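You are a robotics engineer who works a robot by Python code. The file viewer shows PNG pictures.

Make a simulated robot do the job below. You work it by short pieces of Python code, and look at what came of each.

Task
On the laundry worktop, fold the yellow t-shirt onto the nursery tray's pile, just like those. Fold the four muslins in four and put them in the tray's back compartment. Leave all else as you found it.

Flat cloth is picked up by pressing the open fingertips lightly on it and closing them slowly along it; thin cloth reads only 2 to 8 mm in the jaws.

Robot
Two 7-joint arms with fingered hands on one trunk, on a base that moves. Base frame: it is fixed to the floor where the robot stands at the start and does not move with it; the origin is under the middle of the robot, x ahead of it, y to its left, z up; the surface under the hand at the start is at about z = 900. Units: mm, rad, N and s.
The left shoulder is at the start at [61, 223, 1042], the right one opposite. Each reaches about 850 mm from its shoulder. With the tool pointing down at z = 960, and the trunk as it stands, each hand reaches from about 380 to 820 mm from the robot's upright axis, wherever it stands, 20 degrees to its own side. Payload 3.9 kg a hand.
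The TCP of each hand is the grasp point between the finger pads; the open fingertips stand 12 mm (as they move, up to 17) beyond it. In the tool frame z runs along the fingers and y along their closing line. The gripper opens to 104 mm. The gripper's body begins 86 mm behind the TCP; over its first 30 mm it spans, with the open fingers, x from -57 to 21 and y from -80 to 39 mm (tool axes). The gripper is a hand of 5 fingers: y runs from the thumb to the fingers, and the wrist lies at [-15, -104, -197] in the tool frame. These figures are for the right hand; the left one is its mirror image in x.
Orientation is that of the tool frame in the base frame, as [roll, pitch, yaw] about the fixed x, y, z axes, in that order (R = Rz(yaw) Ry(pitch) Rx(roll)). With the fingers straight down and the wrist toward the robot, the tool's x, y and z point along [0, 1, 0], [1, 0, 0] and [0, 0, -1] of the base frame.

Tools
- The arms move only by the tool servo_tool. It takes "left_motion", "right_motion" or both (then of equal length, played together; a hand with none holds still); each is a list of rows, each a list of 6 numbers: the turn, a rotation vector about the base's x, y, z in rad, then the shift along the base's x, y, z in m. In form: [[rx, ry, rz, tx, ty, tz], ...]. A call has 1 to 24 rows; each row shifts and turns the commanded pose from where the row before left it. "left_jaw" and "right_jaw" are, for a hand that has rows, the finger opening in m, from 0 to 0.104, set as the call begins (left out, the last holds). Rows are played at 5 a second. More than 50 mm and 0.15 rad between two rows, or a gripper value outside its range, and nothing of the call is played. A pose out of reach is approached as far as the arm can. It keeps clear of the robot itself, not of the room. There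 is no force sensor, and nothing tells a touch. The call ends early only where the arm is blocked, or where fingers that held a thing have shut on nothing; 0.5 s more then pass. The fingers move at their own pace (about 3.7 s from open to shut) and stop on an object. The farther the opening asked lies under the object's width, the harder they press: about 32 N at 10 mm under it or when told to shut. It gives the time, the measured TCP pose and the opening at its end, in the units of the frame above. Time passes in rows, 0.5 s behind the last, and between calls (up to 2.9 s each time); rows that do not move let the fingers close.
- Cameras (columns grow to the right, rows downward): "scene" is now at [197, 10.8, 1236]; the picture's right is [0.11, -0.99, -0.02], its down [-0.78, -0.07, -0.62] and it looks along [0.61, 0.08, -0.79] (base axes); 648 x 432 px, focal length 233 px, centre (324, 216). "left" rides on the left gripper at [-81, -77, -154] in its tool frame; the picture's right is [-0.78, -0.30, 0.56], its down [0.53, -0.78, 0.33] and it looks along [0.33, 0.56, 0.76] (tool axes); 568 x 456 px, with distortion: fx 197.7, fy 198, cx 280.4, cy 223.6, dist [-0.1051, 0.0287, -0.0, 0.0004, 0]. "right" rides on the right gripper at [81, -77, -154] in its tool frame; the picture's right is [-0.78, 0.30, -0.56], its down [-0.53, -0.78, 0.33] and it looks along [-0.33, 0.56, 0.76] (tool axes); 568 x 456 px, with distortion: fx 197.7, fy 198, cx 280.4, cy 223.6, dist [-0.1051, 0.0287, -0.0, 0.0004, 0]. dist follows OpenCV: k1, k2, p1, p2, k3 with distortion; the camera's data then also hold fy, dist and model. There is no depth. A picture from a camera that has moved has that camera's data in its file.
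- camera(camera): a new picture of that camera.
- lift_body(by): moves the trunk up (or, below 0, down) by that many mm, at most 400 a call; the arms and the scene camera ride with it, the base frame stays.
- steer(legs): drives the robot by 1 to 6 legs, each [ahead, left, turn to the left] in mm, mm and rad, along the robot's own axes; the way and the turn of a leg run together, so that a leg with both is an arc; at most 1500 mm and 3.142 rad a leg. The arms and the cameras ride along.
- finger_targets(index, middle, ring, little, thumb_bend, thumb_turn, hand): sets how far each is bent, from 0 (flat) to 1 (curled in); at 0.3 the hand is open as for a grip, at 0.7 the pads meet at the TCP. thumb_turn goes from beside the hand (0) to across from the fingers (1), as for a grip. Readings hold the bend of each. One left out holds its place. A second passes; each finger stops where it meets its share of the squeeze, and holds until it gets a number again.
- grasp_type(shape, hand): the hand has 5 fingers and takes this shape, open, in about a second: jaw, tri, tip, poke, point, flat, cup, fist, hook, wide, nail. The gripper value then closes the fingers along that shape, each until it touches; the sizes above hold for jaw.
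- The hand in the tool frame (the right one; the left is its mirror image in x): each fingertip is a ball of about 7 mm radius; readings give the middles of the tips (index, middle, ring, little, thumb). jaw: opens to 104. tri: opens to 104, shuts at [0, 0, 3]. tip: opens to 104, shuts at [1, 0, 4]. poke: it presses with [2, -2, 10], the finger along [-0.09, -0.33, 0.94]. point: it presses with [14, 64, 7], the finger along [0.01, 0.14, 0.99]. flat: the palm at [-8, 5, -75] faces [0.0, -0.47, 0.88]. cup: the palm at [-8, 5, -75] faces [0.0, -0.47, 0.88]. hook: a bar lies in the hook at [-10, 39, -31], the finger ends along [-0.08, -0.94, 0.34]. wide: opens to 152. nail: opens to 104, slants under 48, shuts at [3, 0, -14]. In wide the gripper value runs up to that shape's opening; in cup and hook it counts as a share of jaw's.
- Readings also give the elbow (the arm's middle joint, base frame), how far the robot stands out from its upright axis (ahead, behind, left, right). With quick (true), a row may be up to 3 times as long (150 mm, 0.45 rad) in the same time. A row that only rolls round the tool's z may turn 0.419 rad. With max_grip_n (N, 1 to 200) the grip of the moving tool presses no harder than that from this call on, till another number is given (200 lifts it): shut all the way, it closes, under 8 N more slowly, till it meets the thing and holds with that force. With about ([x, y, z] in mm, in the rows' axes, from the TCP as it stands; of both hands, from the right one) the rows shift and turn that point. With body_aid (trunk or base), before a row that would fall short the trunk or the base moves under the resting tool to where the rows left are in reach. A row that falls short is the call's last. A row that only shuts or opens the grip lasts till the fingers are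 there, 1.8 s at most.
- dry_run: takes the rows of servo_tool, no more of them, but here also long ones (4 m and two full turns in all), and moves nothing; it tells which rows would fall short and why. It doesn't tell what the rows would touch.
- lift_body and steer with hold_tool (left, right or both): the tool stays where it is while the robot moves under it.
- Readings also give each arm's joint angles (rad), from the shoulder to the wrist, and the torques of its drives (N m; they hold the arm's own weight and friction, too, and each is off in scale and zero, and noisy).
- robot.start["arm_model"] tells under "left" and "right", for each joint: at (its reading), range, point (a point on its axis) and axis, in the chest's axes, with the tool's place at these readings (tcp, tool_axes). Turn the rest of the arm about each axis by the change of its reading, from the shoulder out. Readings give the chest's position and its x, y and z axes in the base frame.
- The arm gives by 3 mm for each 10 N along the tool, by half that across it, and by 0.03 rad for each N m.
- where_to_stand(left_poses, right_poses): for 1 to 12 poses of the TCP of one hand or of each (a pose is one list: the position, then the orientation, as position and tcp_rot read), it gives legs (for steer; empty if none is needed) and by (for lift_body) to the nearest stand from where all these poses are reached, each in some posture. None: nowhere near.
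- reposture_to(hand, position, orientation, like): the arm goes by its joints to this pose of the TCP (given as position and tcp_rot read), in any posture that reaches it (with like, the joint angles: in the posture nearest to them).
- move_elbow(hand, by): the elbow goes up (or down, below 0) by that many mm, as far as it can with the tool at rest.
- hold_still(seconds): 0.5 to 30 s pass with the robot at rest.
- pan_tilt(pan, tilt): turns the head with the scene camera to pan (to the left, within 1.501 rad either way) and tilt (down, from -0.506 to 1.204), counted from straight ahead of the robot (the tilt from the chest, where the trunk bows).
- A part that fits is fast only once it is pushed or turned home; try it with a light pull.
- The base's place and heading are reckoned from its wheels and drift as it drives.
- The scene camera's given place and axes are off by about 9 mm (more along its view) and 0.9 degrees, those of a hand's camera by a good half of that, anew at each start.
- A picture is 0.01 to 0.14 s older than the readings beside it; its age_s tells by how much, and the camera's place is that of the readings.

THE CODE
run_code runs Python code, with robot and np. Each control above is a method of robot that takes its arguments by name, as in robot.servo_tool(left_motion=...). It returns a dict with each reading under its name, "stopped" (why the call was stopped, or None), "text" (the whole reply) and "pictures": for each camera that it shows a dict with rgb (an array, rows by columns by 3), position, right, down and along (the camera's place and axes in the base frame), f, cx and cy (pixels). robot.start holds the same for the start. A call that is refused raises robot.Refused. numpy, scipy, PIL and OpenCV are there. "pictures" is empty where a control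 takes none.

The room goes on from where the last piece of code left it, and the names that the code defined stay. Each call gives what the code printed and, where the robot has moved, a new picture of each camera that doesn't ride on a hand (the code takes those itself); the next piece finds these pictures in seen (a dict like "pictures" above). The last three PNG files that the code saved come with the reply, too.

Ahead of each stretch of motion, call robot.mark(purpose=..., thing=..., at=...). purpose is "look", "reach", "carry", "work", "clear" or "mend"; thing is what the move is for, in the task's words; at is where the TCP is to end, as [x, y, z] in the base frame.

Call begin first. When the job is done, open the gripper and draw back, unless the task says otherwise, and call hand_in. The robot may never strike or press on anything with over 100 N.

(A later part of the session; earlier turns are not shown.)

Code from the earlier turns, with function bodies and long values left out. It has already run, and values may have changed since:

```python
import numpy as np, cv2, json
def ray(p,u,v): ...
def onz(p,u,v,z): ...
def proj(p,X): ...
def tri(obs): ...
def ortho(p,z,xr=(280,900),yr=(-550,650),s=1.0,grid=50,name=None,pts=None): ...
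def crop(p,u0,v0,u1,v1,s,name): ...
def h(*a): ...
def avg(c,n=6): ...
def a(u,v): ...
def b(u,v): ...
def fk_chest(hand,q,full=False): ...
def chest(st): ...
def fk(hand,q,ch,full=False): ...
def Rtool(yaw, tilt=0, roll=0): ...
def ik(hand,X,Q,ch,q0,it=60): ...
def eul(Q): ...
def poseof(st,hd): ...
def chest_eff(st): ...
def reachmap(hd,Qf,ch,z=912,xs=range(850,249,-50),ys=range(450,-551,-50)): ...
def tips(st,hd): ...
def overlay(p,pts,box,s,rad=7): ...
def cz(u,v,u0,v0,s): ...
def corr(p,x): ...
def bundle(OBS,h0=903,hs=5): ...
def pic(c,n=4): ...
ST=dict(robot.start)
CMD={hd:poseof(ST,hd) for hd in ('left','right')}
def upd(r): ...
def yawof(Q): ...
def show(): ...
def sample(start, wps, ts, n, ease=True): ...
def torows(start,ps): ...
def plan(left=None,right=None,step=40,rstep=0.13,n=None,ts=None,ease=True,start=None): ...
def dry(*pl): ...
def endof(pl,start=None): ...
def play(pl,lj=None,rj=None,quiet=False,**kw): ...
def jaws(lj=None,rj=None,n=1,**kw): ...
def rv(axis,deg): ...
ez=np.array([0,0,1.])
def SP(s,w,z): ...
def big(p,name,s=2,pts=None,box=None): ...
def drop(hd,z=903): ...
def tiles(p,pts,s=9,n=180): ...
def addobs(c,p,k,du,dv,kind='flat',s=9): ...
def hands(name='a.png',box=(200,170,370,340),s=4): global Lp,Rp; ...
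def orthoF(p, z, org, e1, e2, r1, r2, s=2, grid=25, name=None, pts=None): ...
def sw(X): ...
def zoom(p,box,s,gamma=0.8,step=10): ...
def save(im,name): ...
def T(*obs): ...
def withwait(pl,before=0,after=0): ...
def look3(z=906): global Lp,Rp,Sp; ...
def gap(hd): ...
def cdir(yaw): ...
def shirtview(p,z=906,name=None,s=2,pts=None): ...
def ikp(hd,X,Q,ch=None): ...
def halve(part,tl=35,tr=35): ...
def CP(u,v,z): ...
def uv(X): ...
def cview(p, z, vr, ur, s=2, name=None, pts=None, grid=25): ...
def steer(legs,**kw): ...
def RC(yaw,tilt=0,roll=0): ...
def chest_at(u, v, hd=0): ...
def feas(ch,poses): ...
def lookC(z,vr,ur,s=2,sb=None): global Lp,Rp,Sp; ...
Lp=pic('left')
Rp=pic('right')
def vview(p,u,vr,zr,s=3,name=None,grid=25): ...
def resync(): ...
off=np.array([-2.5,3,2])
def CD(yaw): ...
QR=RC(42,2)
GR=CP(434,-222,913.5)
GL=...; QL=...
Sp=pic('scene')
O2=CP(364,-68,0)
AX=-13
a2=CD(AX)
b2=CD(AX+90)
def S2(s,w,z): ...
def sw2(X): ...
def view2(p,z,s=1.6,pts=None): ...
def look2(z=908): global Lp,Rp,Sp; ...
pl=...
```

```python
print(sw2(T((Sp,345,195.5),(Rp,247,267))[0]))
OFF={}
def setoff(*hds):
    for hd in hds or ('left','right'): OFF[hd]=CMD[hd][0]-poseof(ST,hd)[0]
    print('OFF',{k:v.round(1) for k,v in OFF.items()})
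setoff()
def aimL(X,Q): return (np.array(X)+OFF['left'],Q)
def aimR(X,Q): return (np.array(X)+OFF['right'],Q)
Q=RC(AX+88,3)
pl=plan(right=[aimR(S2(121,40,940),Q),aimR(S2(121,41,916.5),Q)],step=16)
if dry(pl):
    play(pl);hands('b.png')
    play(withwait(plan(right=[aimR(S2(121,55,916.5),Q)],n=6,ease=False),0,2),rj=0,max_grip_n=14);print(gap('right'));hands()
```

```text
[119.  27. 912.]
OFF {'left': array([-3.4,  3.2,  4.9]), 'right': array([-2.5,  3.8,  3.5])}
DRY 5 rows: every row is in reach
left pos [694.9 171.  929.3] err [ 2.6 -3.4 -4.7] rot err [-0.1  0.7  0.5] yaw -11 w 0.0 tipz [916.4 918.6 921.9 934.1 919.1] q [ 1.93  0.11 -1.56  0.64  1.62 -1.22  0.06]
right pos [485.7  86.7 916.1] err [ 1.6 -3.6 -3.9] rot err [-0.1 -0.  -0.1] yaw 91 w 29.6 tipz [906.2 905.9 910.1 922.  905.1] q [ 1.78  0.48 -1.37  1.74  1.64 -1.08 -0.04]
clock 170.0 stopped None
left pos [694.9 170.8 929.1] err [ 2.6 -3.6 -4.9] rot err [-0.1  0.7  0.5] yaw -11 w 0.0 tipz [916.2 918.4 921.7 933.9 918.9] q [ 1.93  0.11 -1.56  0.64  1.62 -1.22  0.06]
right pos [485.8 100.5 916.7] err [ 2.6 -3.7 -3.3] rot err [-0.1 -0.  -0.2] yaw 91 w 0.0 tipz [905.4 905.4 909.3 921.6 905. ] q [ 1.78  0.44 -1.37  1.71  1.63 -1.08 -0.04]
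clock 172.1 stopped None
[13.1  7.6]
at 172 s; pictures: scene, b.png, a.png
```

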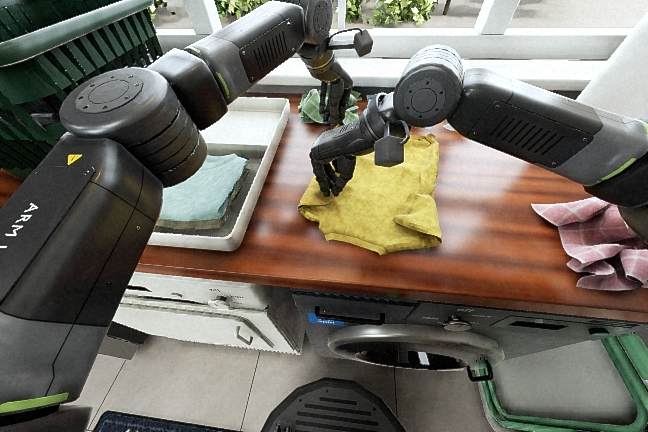

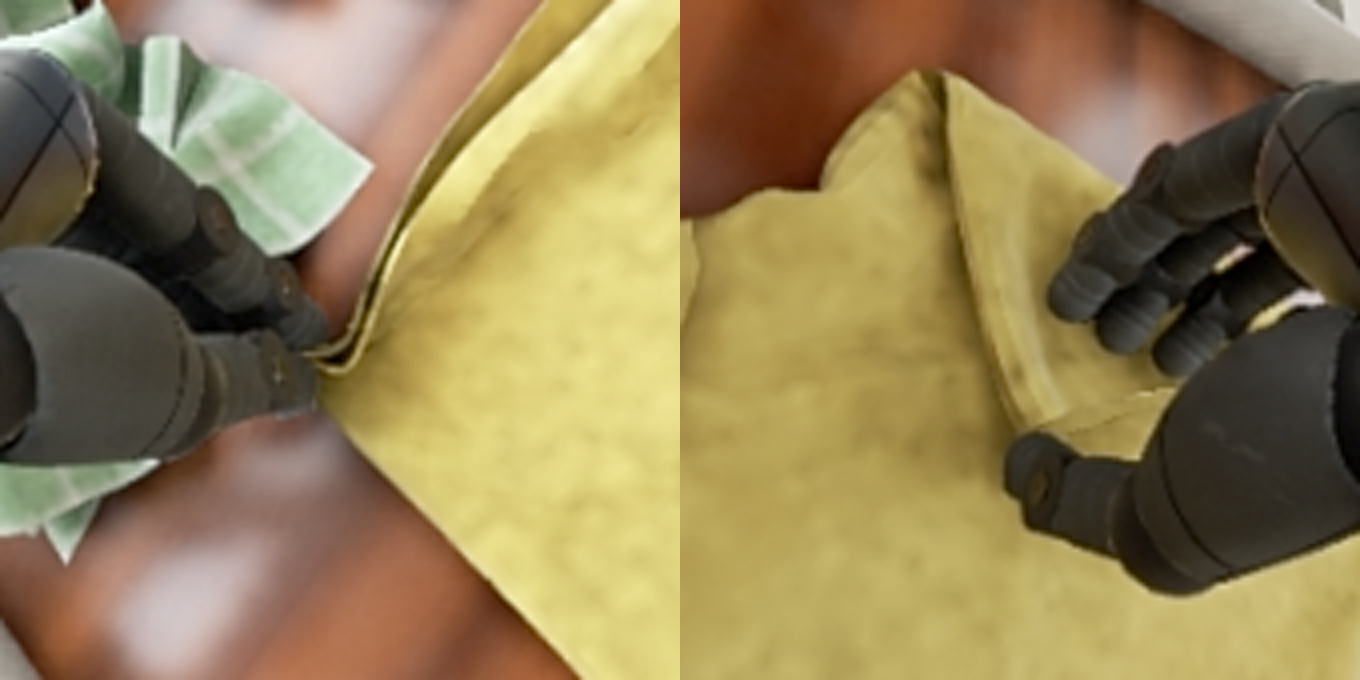

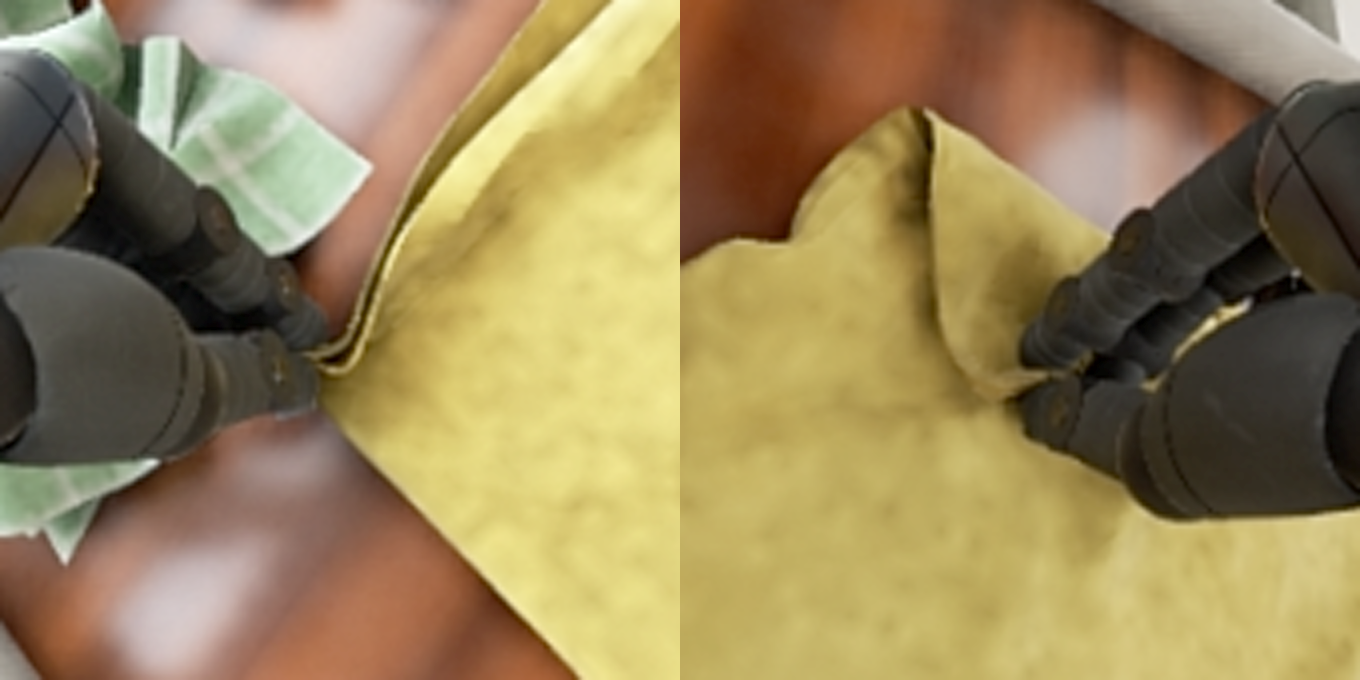

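```python
robot.mark(purpose='work',thing='yellow t-shirt, fold the left side in',at=[float(v) for v in S2(116,-35,925)])
for tl,ro in ((5,15),(12,10),(18,5),(22,0)):
    Lw=[aimL(S2(s,w,z),RC(AX-15-10*f,-8+(tl+8)*f,ro*f)) for s,w,z,f in [(338,95,950,.25),(341,62,958,.55),(343,35,944,.85),(343,22,927,1)]]
    Rw=[aimR(S2(s,w,z),RC(AX+88,3+10*f)) for s,w,z,f in [(120,42,950,.25),(118,10,962,.55),(116,-20,945,.85),(116,-35,926,1)]]
    pl=plan(left=Lw,right=Rw,step=18)
    if dry(pl): play(pl);break
look2()
```

```text
DRY 9 rows: every row is in reach
left pos [708.5  80.3 927.4] err [ 2.6 -3.9 -4.5] rot err [-0.2  0.2  0.4] yaw -22 w 0.0 tipz [914.2 919.6 927.1 943.2 916.3] q [ 1.98  0.11 -1.72  1.05  1.36 -0.93  0.31]
right pos [486.2   9.9 926.2] err [ 2.5 -4.2 -3.3] rot err [-0.2  0.1 -0.2] yaw 91 w 0.0 tipz [915.1 914.2 918.7 930.9 913.2] q [ 1.65  0.8  -1.24  1.96  1.72 -0.97 -0.17]
clock 175.2 stopped None
at 175 s; pictures: scene, a.png, b.png
```

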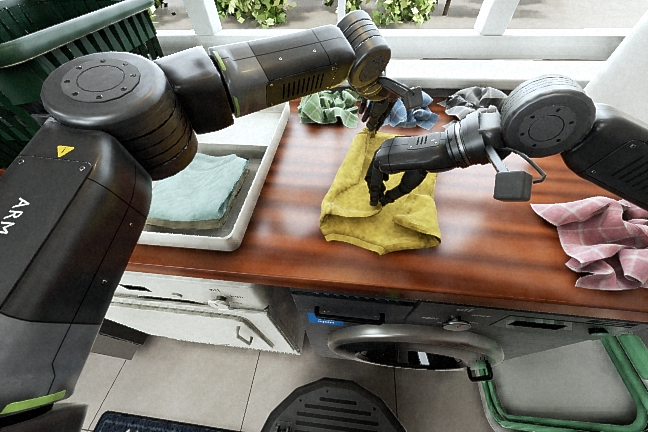

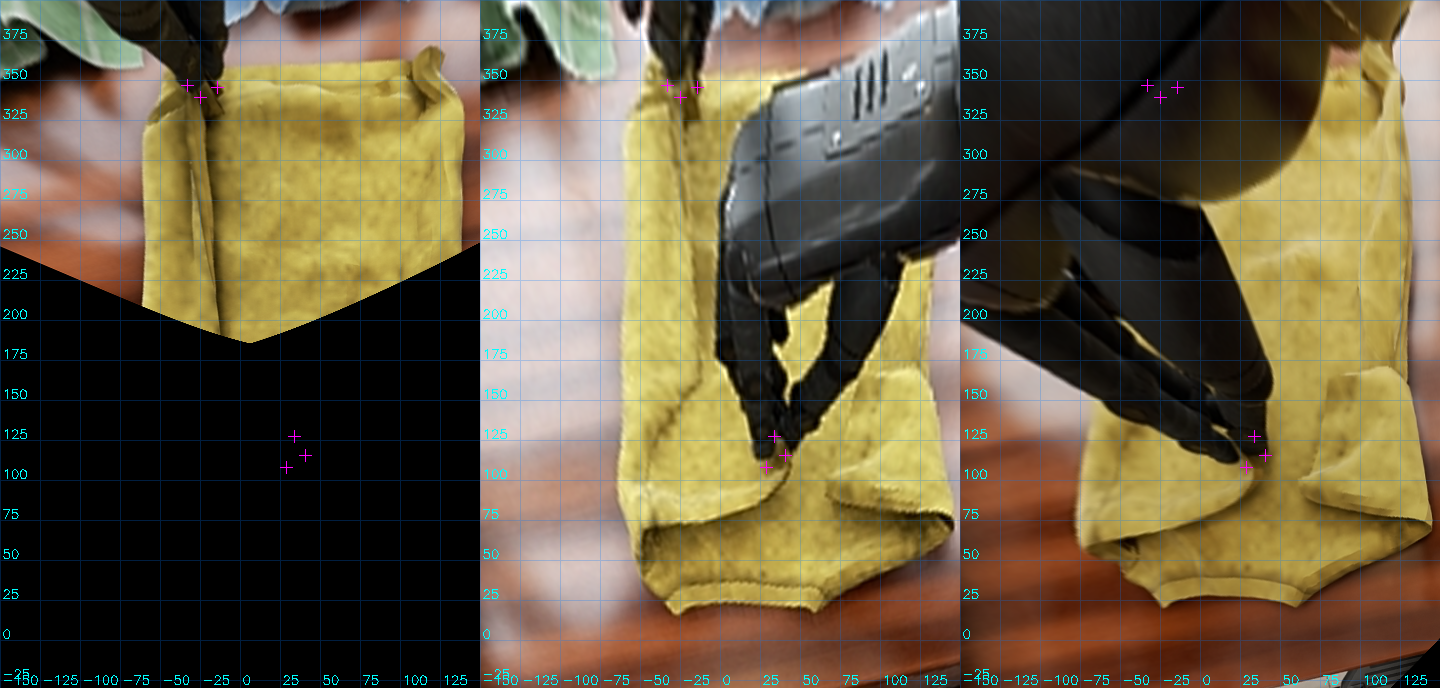

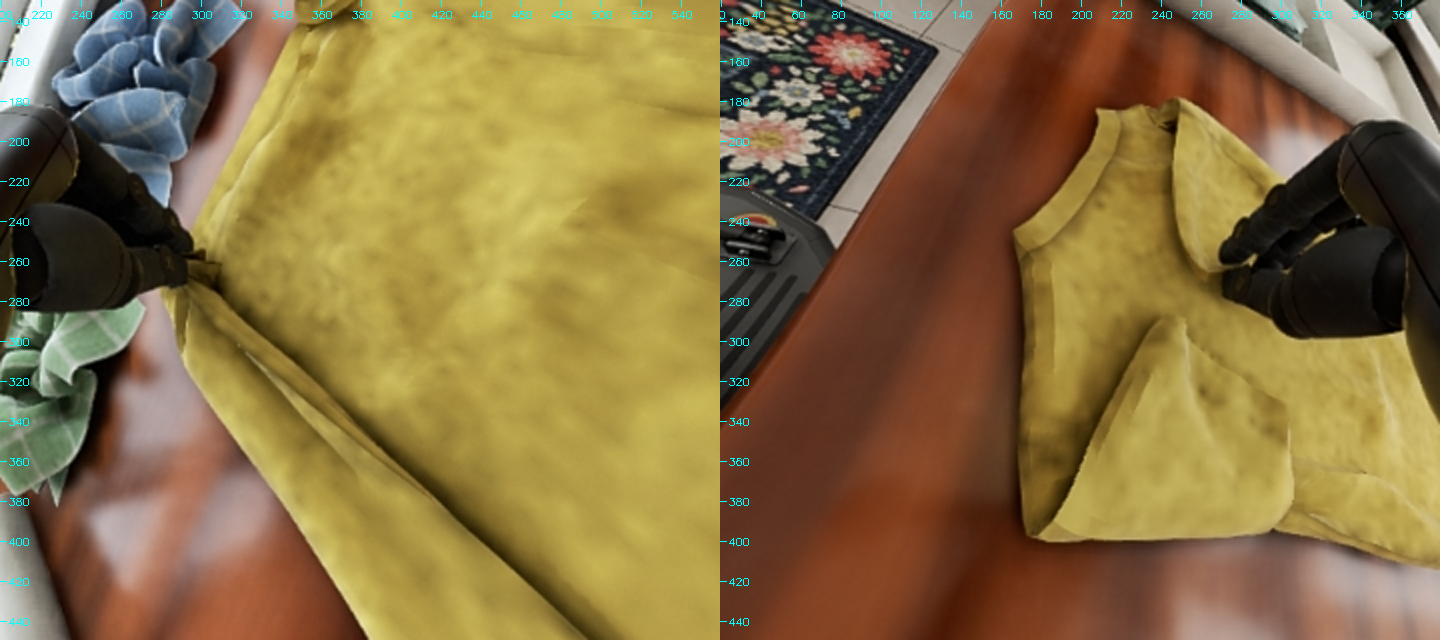

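```python
robot.mark(purpose='reach',thing='yellow t-shirt, right cuff and hem corner',at=[float(v) for v in S2(100,-80,918)])
Lw=[aimL(S2(346,12,932),RC(AX-25,4,15)),aimL(S2(340,0,978),RC(AX-30,4,8)),aimL(S2(260,50,1000),RC(AX-55,0,0)),aimL(S2(130,-20,995),RC(AX-80,0)),aimL(S2(100,-70,970),RC(AX-88,0))]
Rw=[aimR(S2(116,-42,930),RC(AX+88,8)),aimR(S2(120,-60,980),RC(AX+80,4)),aimR(S2(210,-190,1000),RC(AX+50,0)),aimR(S2(310,-150,990),RC(AX+25,0)),aimR(S2(340,-122,968),RC(AX+15,0))]
pl=withwait(plan(left=Lw,right=Rw,step=38),1)
if dry(pl): play(pl,lj=28,rj=30)
look2();save(np.hstack([zoom(Lp,(240,190,380,330),5),zoom(Rp,(190,190,330,330),5)]),'c.png');save(zoom(Sp,(370,110,470,260),6),'b.png')
```

```text
DRY 16 rows: every row is in reach
left pos [472.3 -25.9 970.4] err [ 3.3 -3.5 -4.5] rot err [0.2 0.3 0.5] yaw -84 w 27.2 tipz [959.7 959.2 962.7 975.8 960.9] q [ 1.89  0.3  -1.33  1.57  1.97 -1.27 -0.46]
right pos [715.3 -63.4 967.4] err [ 2.7 -4.3 -4.1] rot err [-0.3  0.2 -0.1] yaw 18 w 29.2 tipz [955.7 956.5 960.4 973.6 957.2] q [ 1.95  0.6  -1.46  1.37  1.23 -1.34  0.77]
clock 179.7 stopped None
at 180 s; pictures: scene, a.png, c.png, b.png
```

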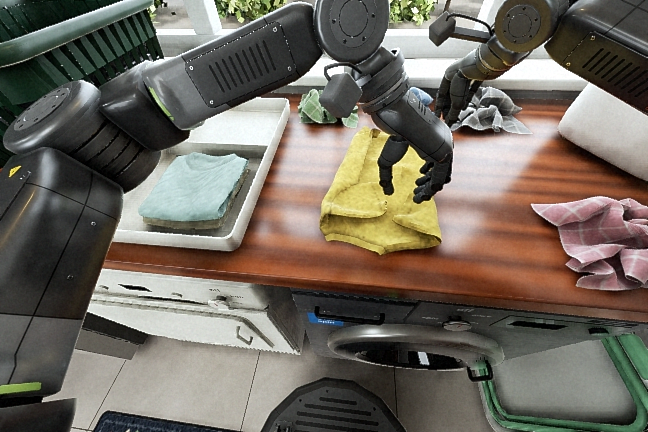

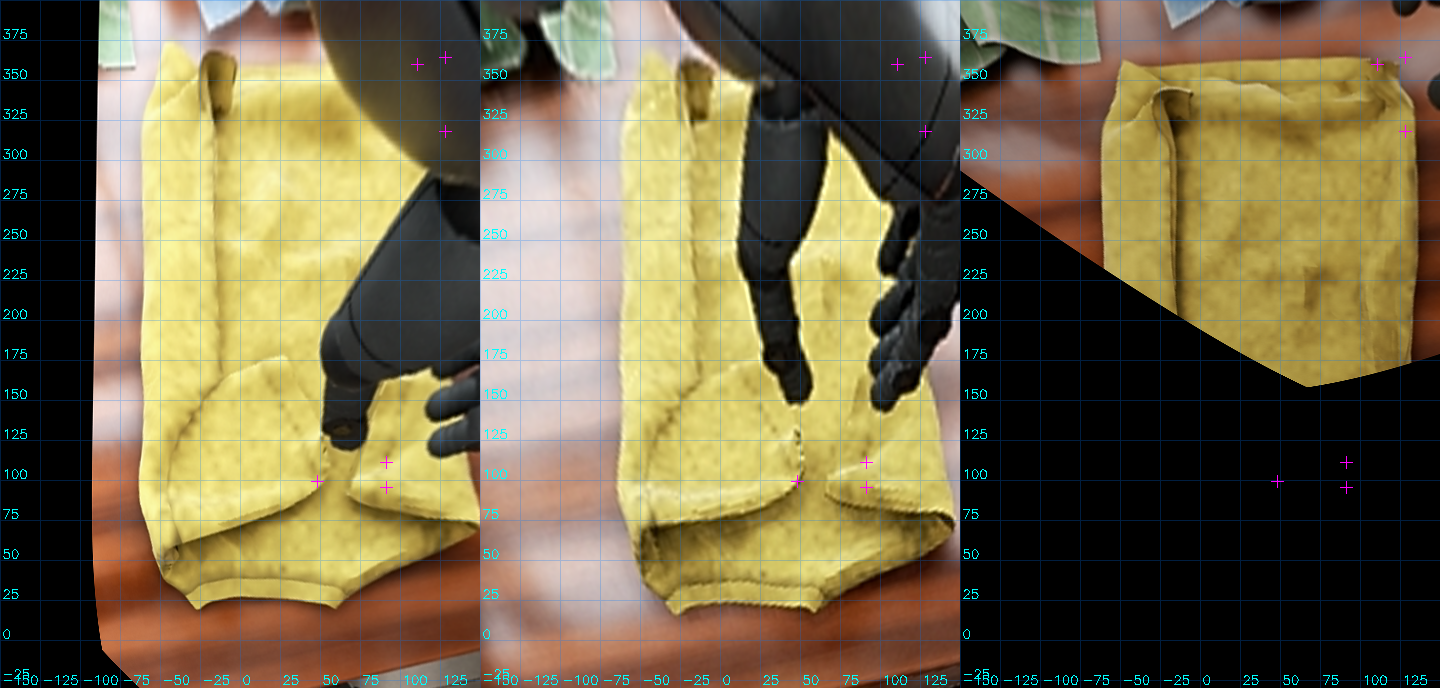

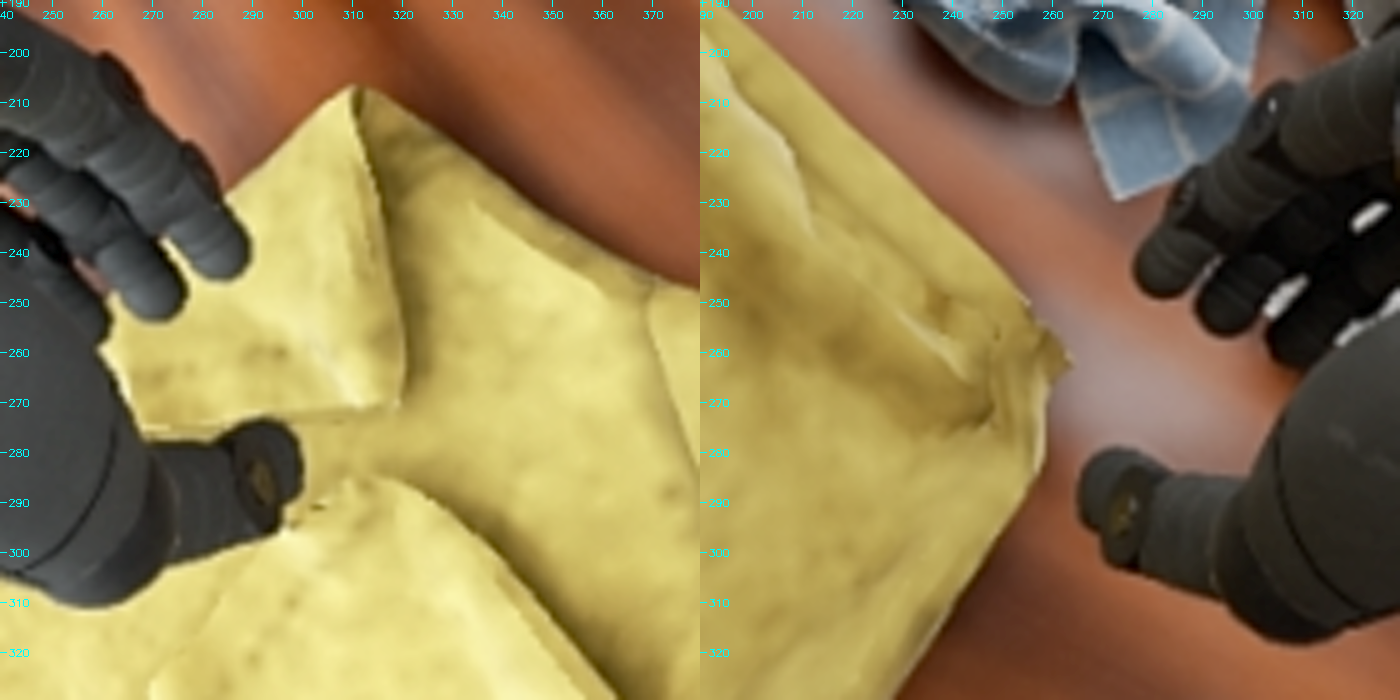

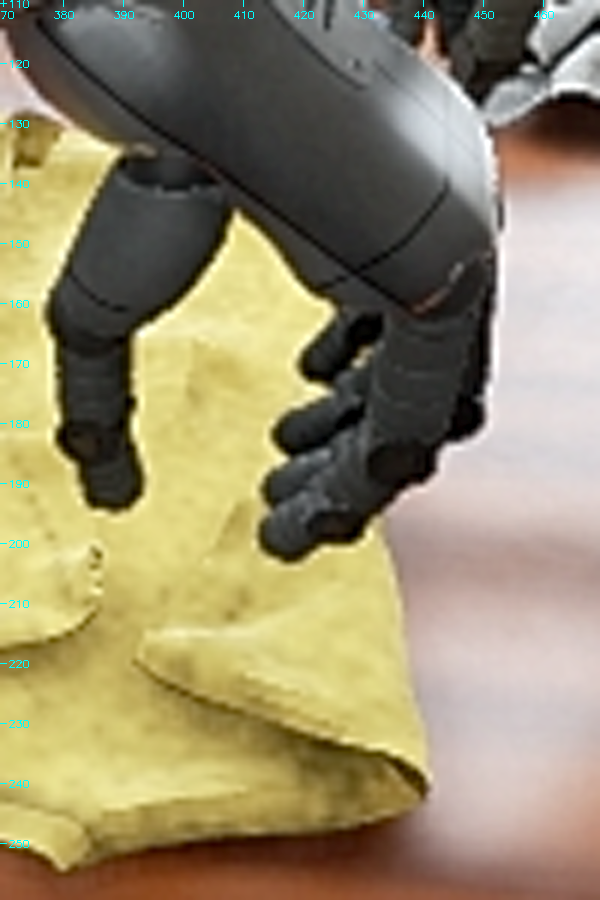

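```python
setoff()
QL=RC(AX-68,3);QR=RC(AX-25,2)
def D2(yaw): return CD(AX+yaw)
GL=S2(97,-79,917);GR=S2(348,-113,913.5)
pl=plan(left=[aimL(GL+[0,0,22],QL),aimL(GL,QL)],right=[aimR(GR+[0,0,24],RC(AX-20,2)),aimR(GR,QR)],step=16)
if dry(pl):
    play(pl);hands('b.png')
    play(withwait(plan(left=[aimL(GL+D2(-68)*13,QL)],right=[aimR(GR-D2(-25)*8-[0,0,.5],QR)],n=6,ease=False),0,2),lj=0,rj=0,max_grip_n=14);print(gap('left'),gap('right'));hands()
```

```text
OFF {'left': array([-3.3,  3.5,  4.5]), 'right': array([-2.7,  4.3,  4.1])}
DRY 8 rows: every row is in reach
left pos [469.3 -35.7 917.6] err [ 2.6 -4.4 -3.9] rot err [0.1 0.4 0.4] yaw -64 w 27.2 tipz [908.  907.5 911.  924.2 906.9] q [ 1.86  0.39 -1.47  1.81  1.68 -0.99  0.02]
right pos [721.8 -53.2 914.5] err [ 1.9 -4.2 -3.1] rot err [0.  0.3 0.2] yaw -21 w 28.8 tipz [903.5 904.4 908.2 921.5 903.5] q [ 1.91  0.4  -1.59  1.28  1.01 -1.61  1.51]
clock 182.5 stopped None
left pos [474.3 -46.9 917.5] err [ 2.  -3.9 -4. ] rot err [0.1 0.4 0.4] yaw -64 w 0.0 tipz [908.1 906.5 909.9 921.9 909.9] q [ 1.86  0.35 -1.47  1.78  1.67 -0.99  0.03]
right pos [715.1 -49.8 914.3] err [ 2.7 -3.7 -2.8] rot err [0.  0.3 0.2] yaw -21 w 0.0 tipz [903.2 902.4 907.6 919.4 902.6] q [ 1.91  0.4  -1.59  1.3   1.01 -1.62  1.52]
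clock 184.7 stopped None
[-3.5 -2.7] [14.3 13.4]
at 185 s; pictures: scene, b.png, a.png
```

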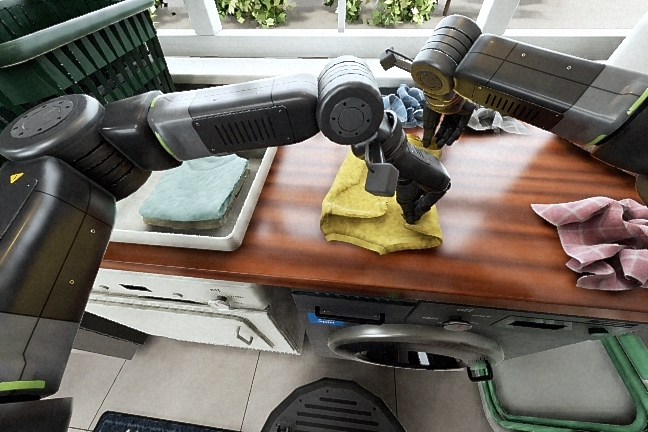

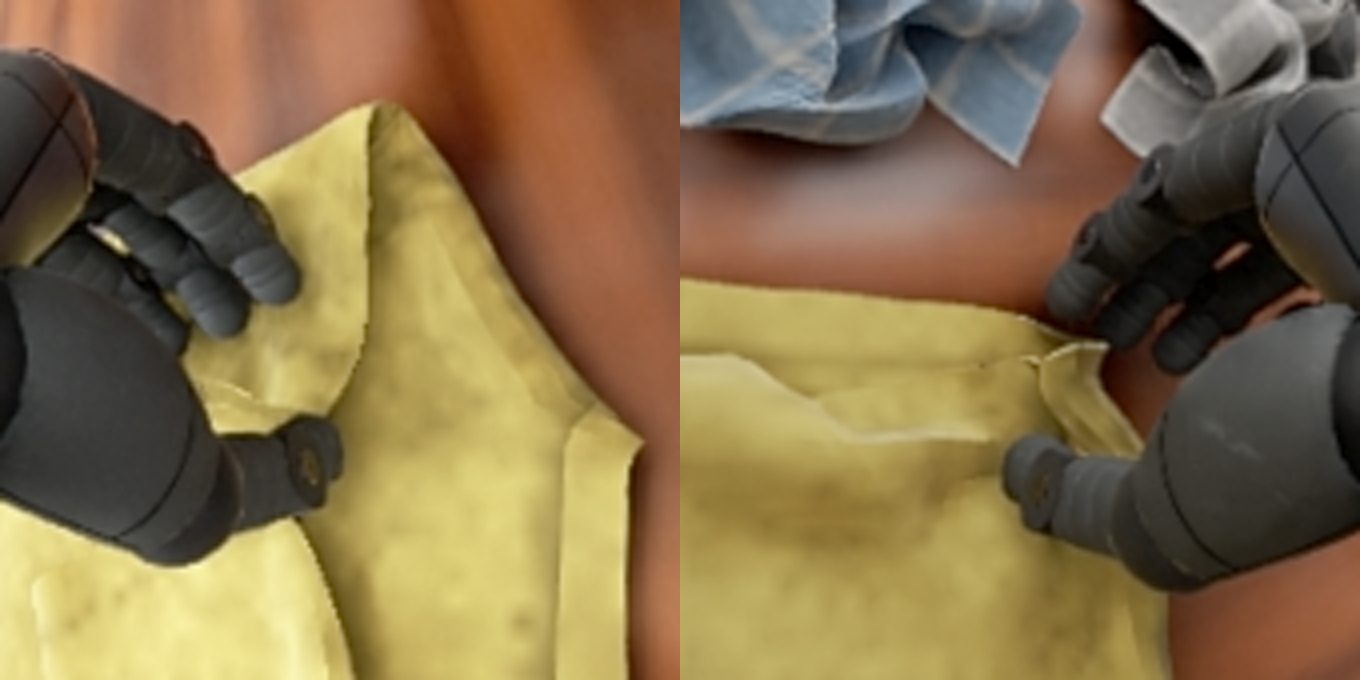

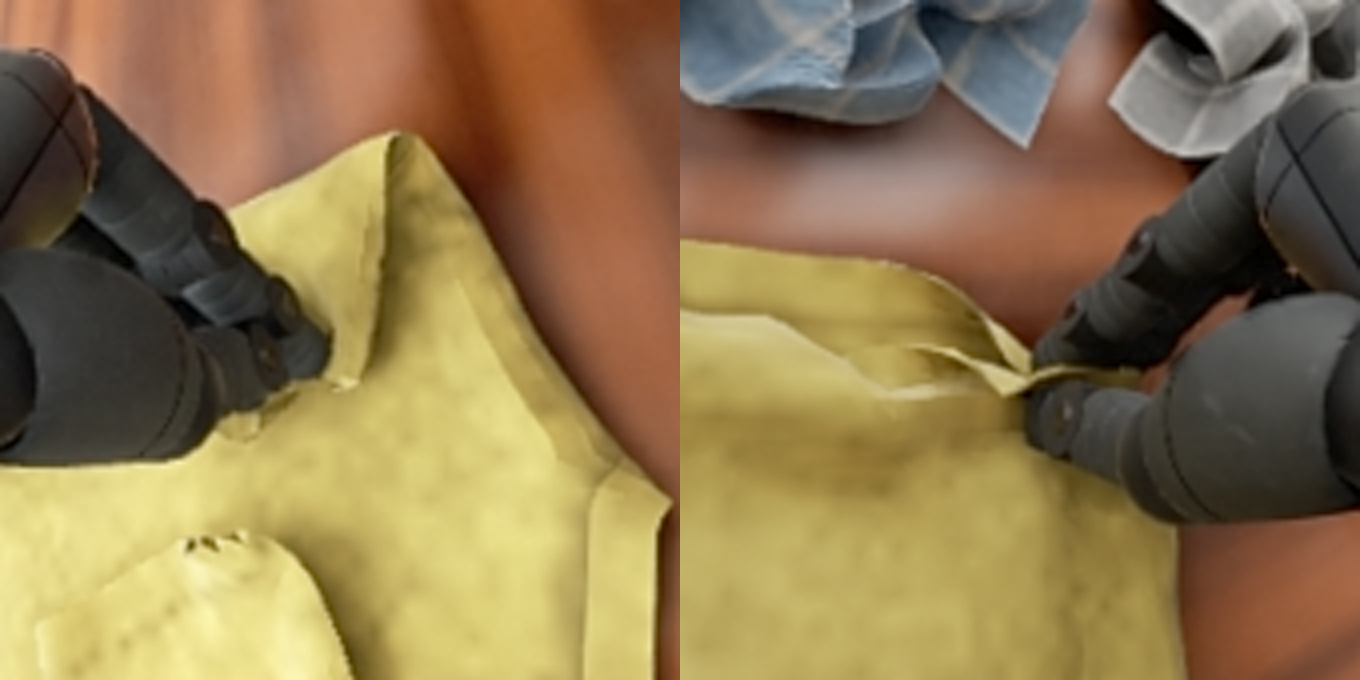

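```python
robot.mark(purpose='work',thing='yellow t-shirt, fold the right side in',at=[float(v) for v in S2(112,12,930)])
pl=plan(left=[aimL(S2(104,-78,948),RC(AX-72,5))],right=[aimR(S2(340,-102,932),RC(AX-18,2,-3))],step=12)
play(pl,quiet=True);print(gap('left'),gap('right'));hands()
```

```text
[-0.5  0.6] [14.3 13.4]
at 187 s; pictures: scene, a.png
```

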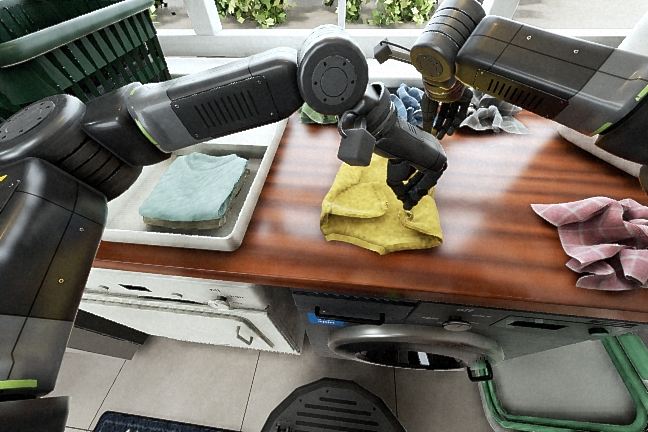

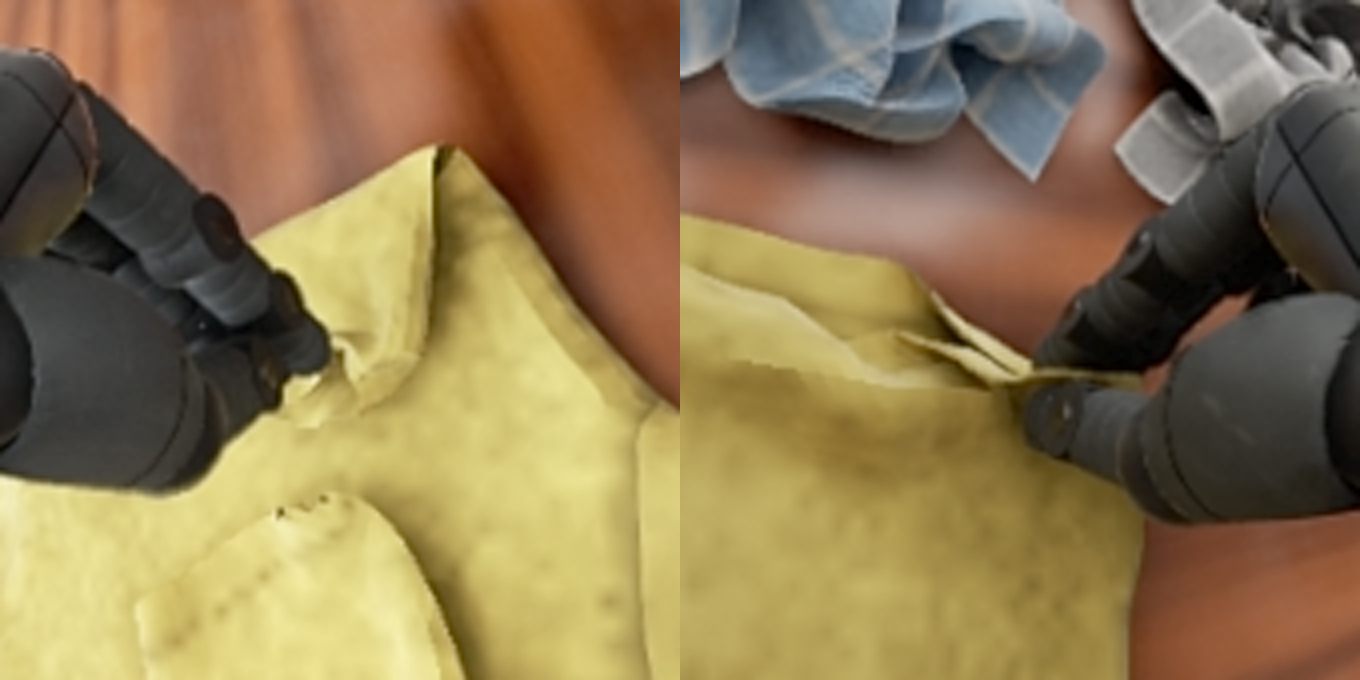

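```python
robot.mark(purpose='mend',thing='yellow t-shirt, right cuff',at=[float(v) for v in S2(104,-95,917)])
jaws(lj=32,n=4,quiet=True)
look2(910);save(zoom(Lp,(240,190,380,330),7),'c.png');save(zoom(Sp,(370,170,470,260),10),'b.png')
```

```text
at 189 s; pictures: scene, a.png, c.png, b.png
```

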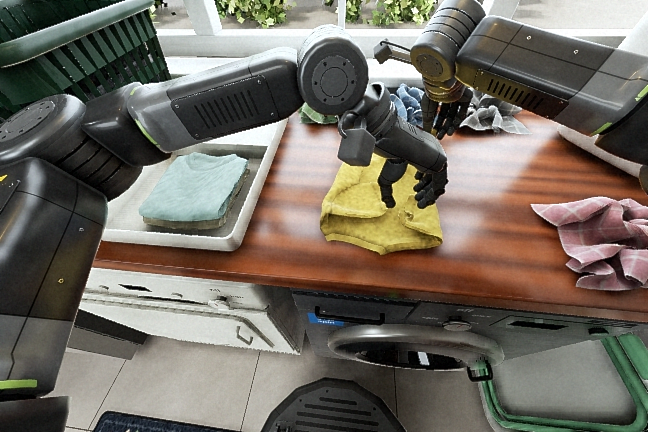

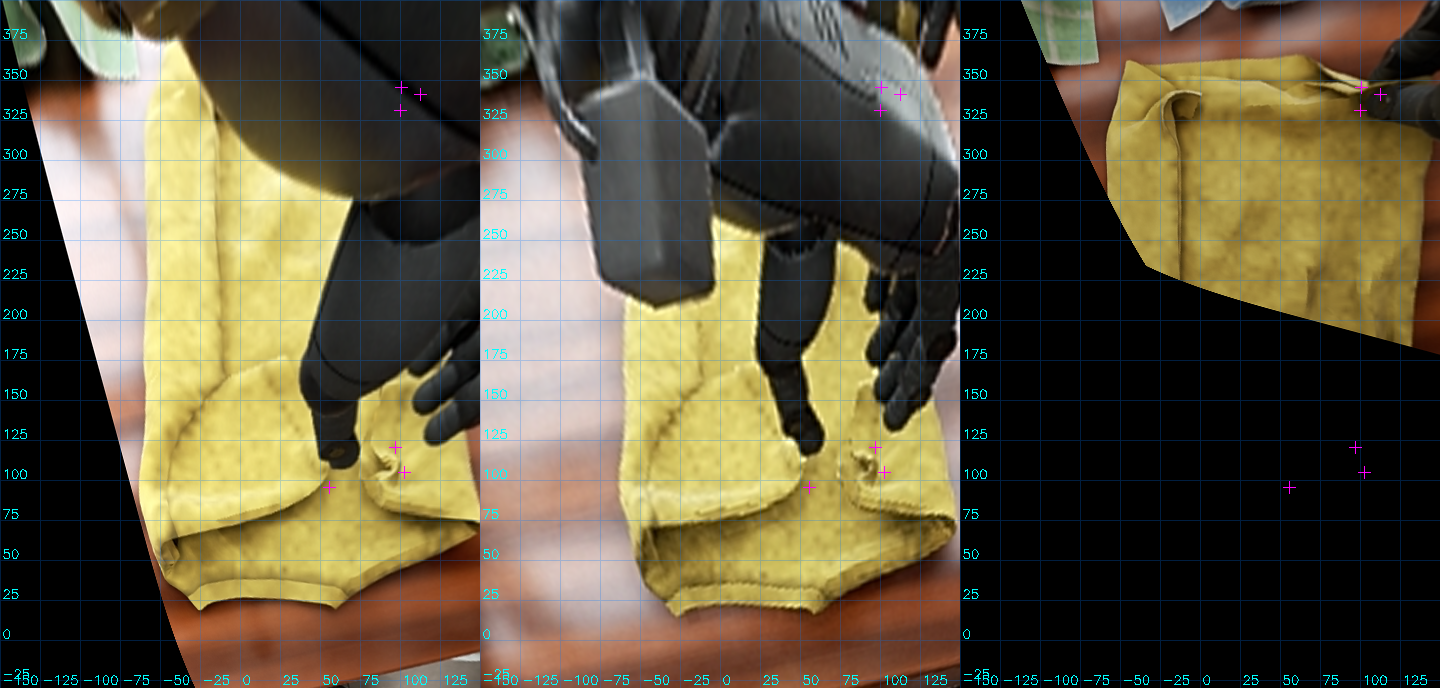

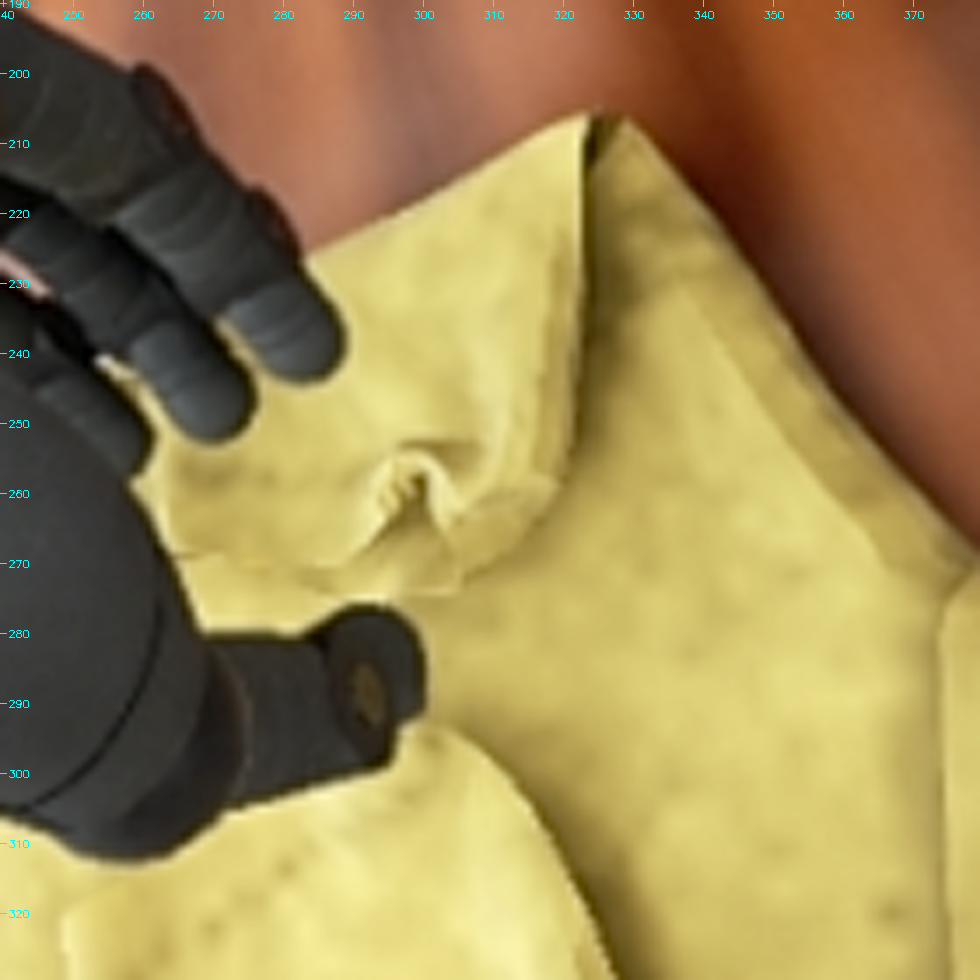

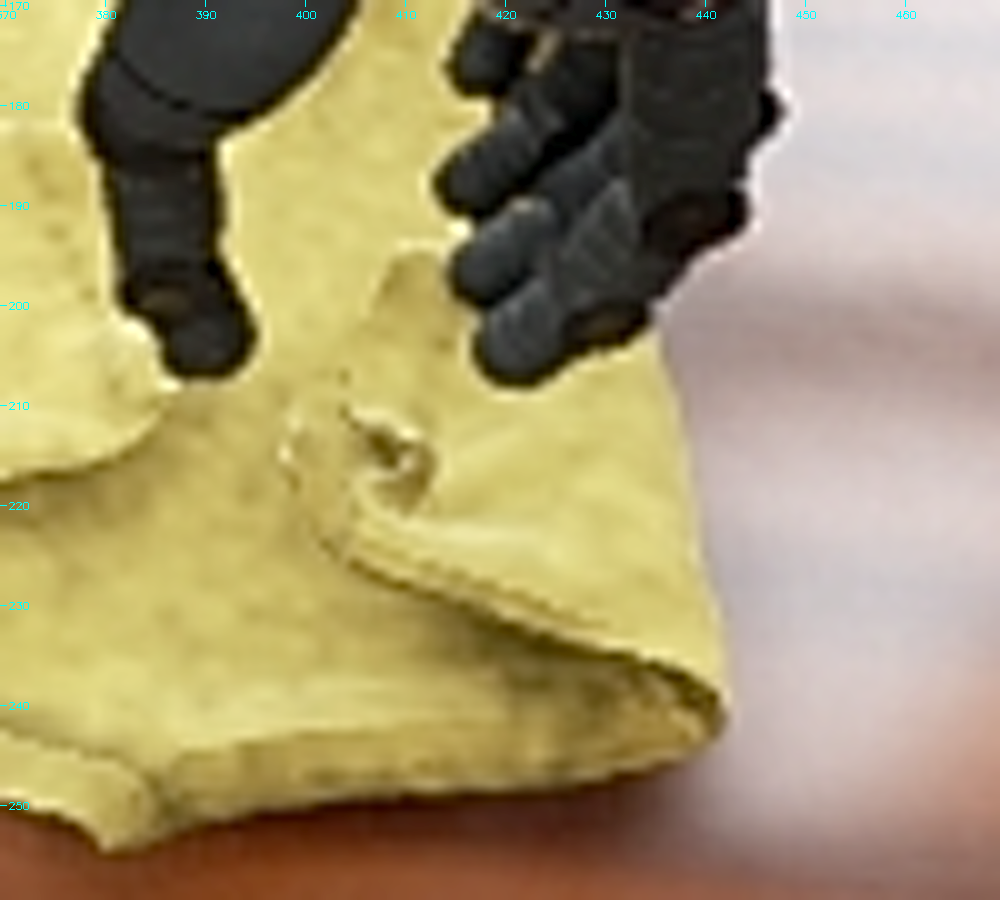

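```python
QL=RC(AX-76,3);GL=S2(105,-90,915)
play(plan(left=[aimL(GL+[0,0,14],QL),aimL(GL,QL)],step=12));hands('b.png')
play(withwait(plan(left=[aimL(GL+D2(-76)*8,QL)],n=6,ease=False),0,2),lj=0,max_grip_n=14,quiet=True);print(gap('left'));hands('c.png')
play(plan(left=[aimL(S2(108,-78,950),RC(AX-78,5))],step=14),quiet=True);print(gap('left'));hands()
```

```text
left pos [477.8 -46.4 915.2] err [ 2.5 -4.6 -4.3] rot err [-0.   0.4  0.2] yaw -72 w 32.0 tipz [905.7 904.9 909.6 920.9 903.8] q [ 1.83  0.34 -1.43  1.7   1.78 -1.03 -0.2 ]
right pos [713.6 -42.6 932.9] err [ 2.4 -4.1 -3.2] rot err [-0.2  0.2  0. ] yaw -14 w 0.0 tipz [921.7 921.6 927.7 940.3 921.3] q [ 1.95  0.38 -1.58  1.28  1.03 -1.62  1.38]
clock 189.8 stopped None
[14.8 15.4]
[13.3 13.2]
at 195 s; pictures: scene, b.png, c.png, a.png
```

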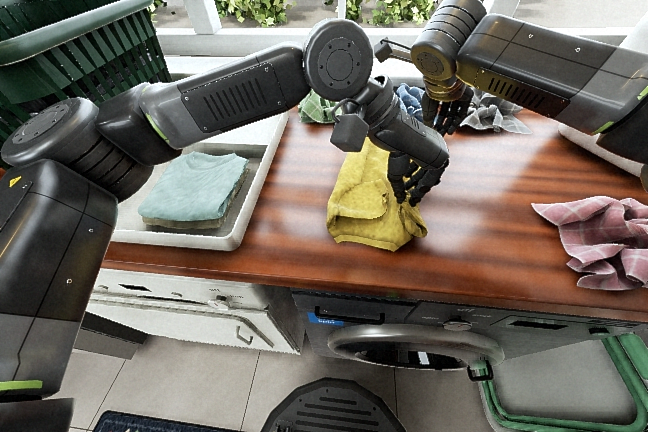

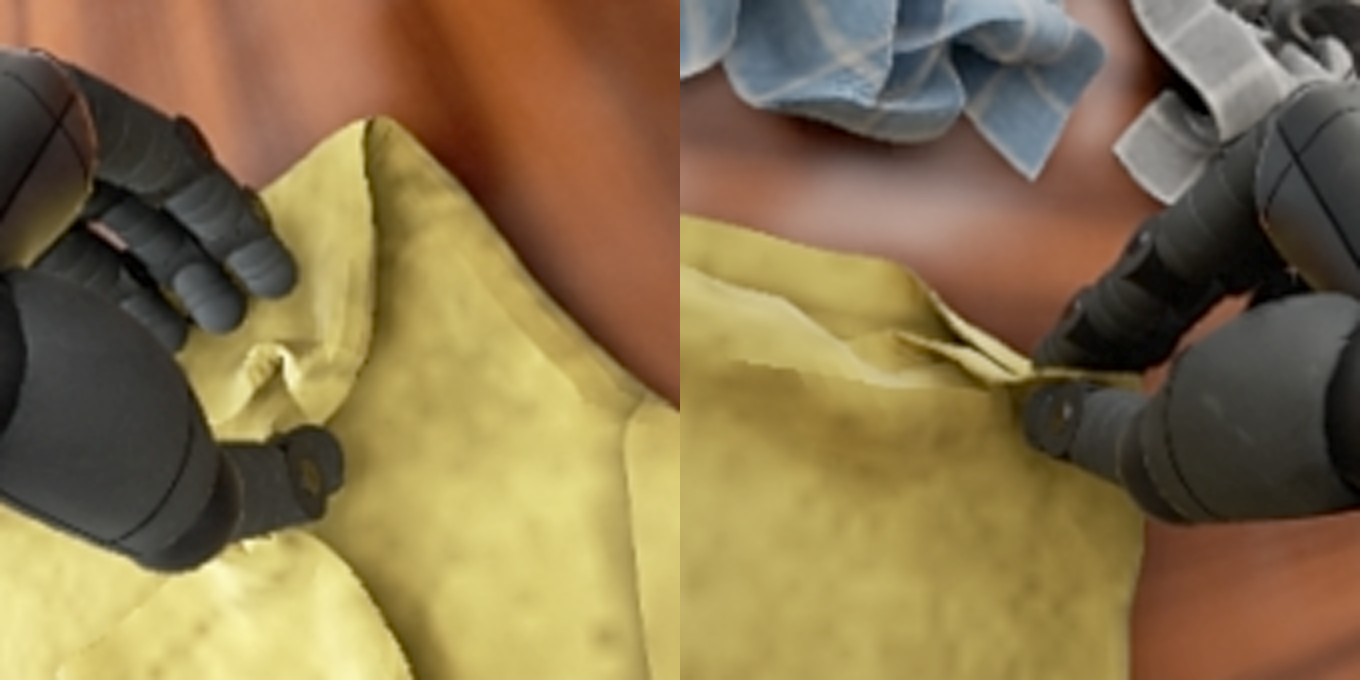

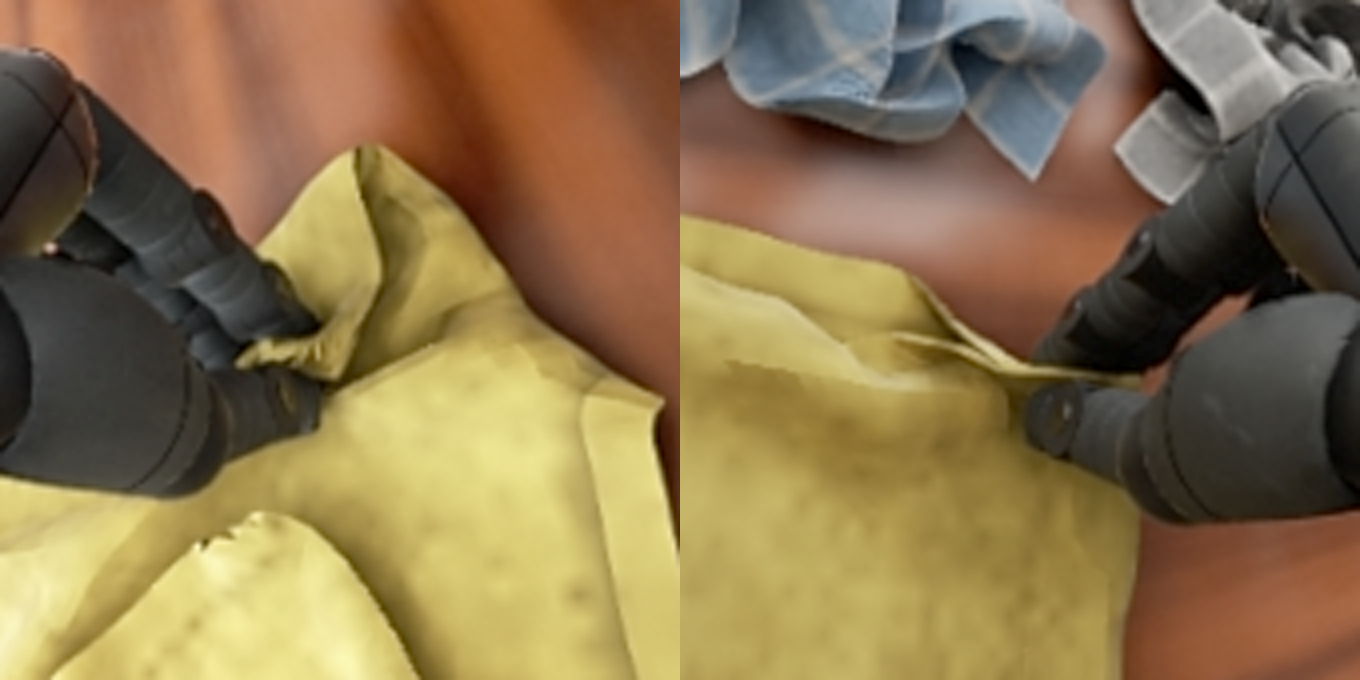

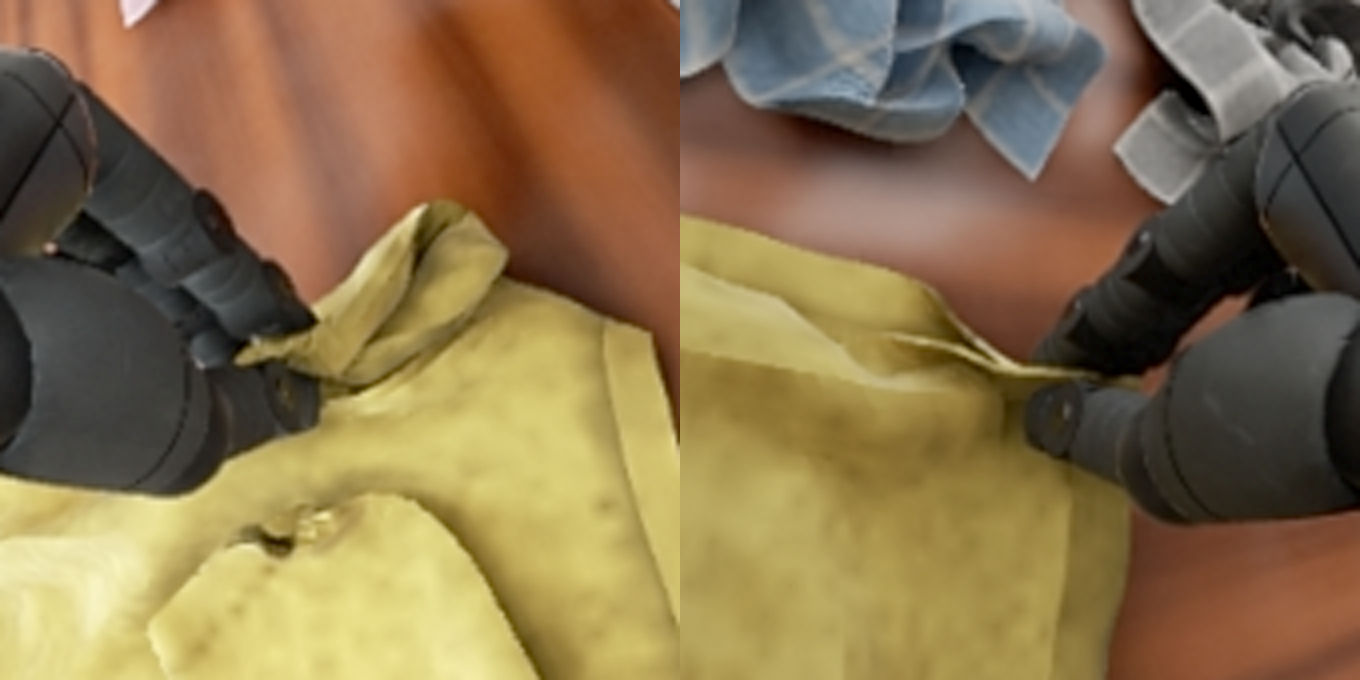

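```python
play(plan(left=[aimL(S2(106,-104,930),QL),aimL(S2(105,-112,921),QL)],step=14),quiet=True)
play(withwait(plan(left=[aimL(S2(105,-112,923),QL),aimL(S2(104,-100,955),QL)],step=14),3),lj=30,quiet=True)
look2(912);save(zoom(Lp,(240,190,380,330),7),'c.png');save(zoom(Sp,(370,170,470,260),10),'b.png')
```

```text
at 201 s; pictures: scene, a.png, c.png, b.png
```

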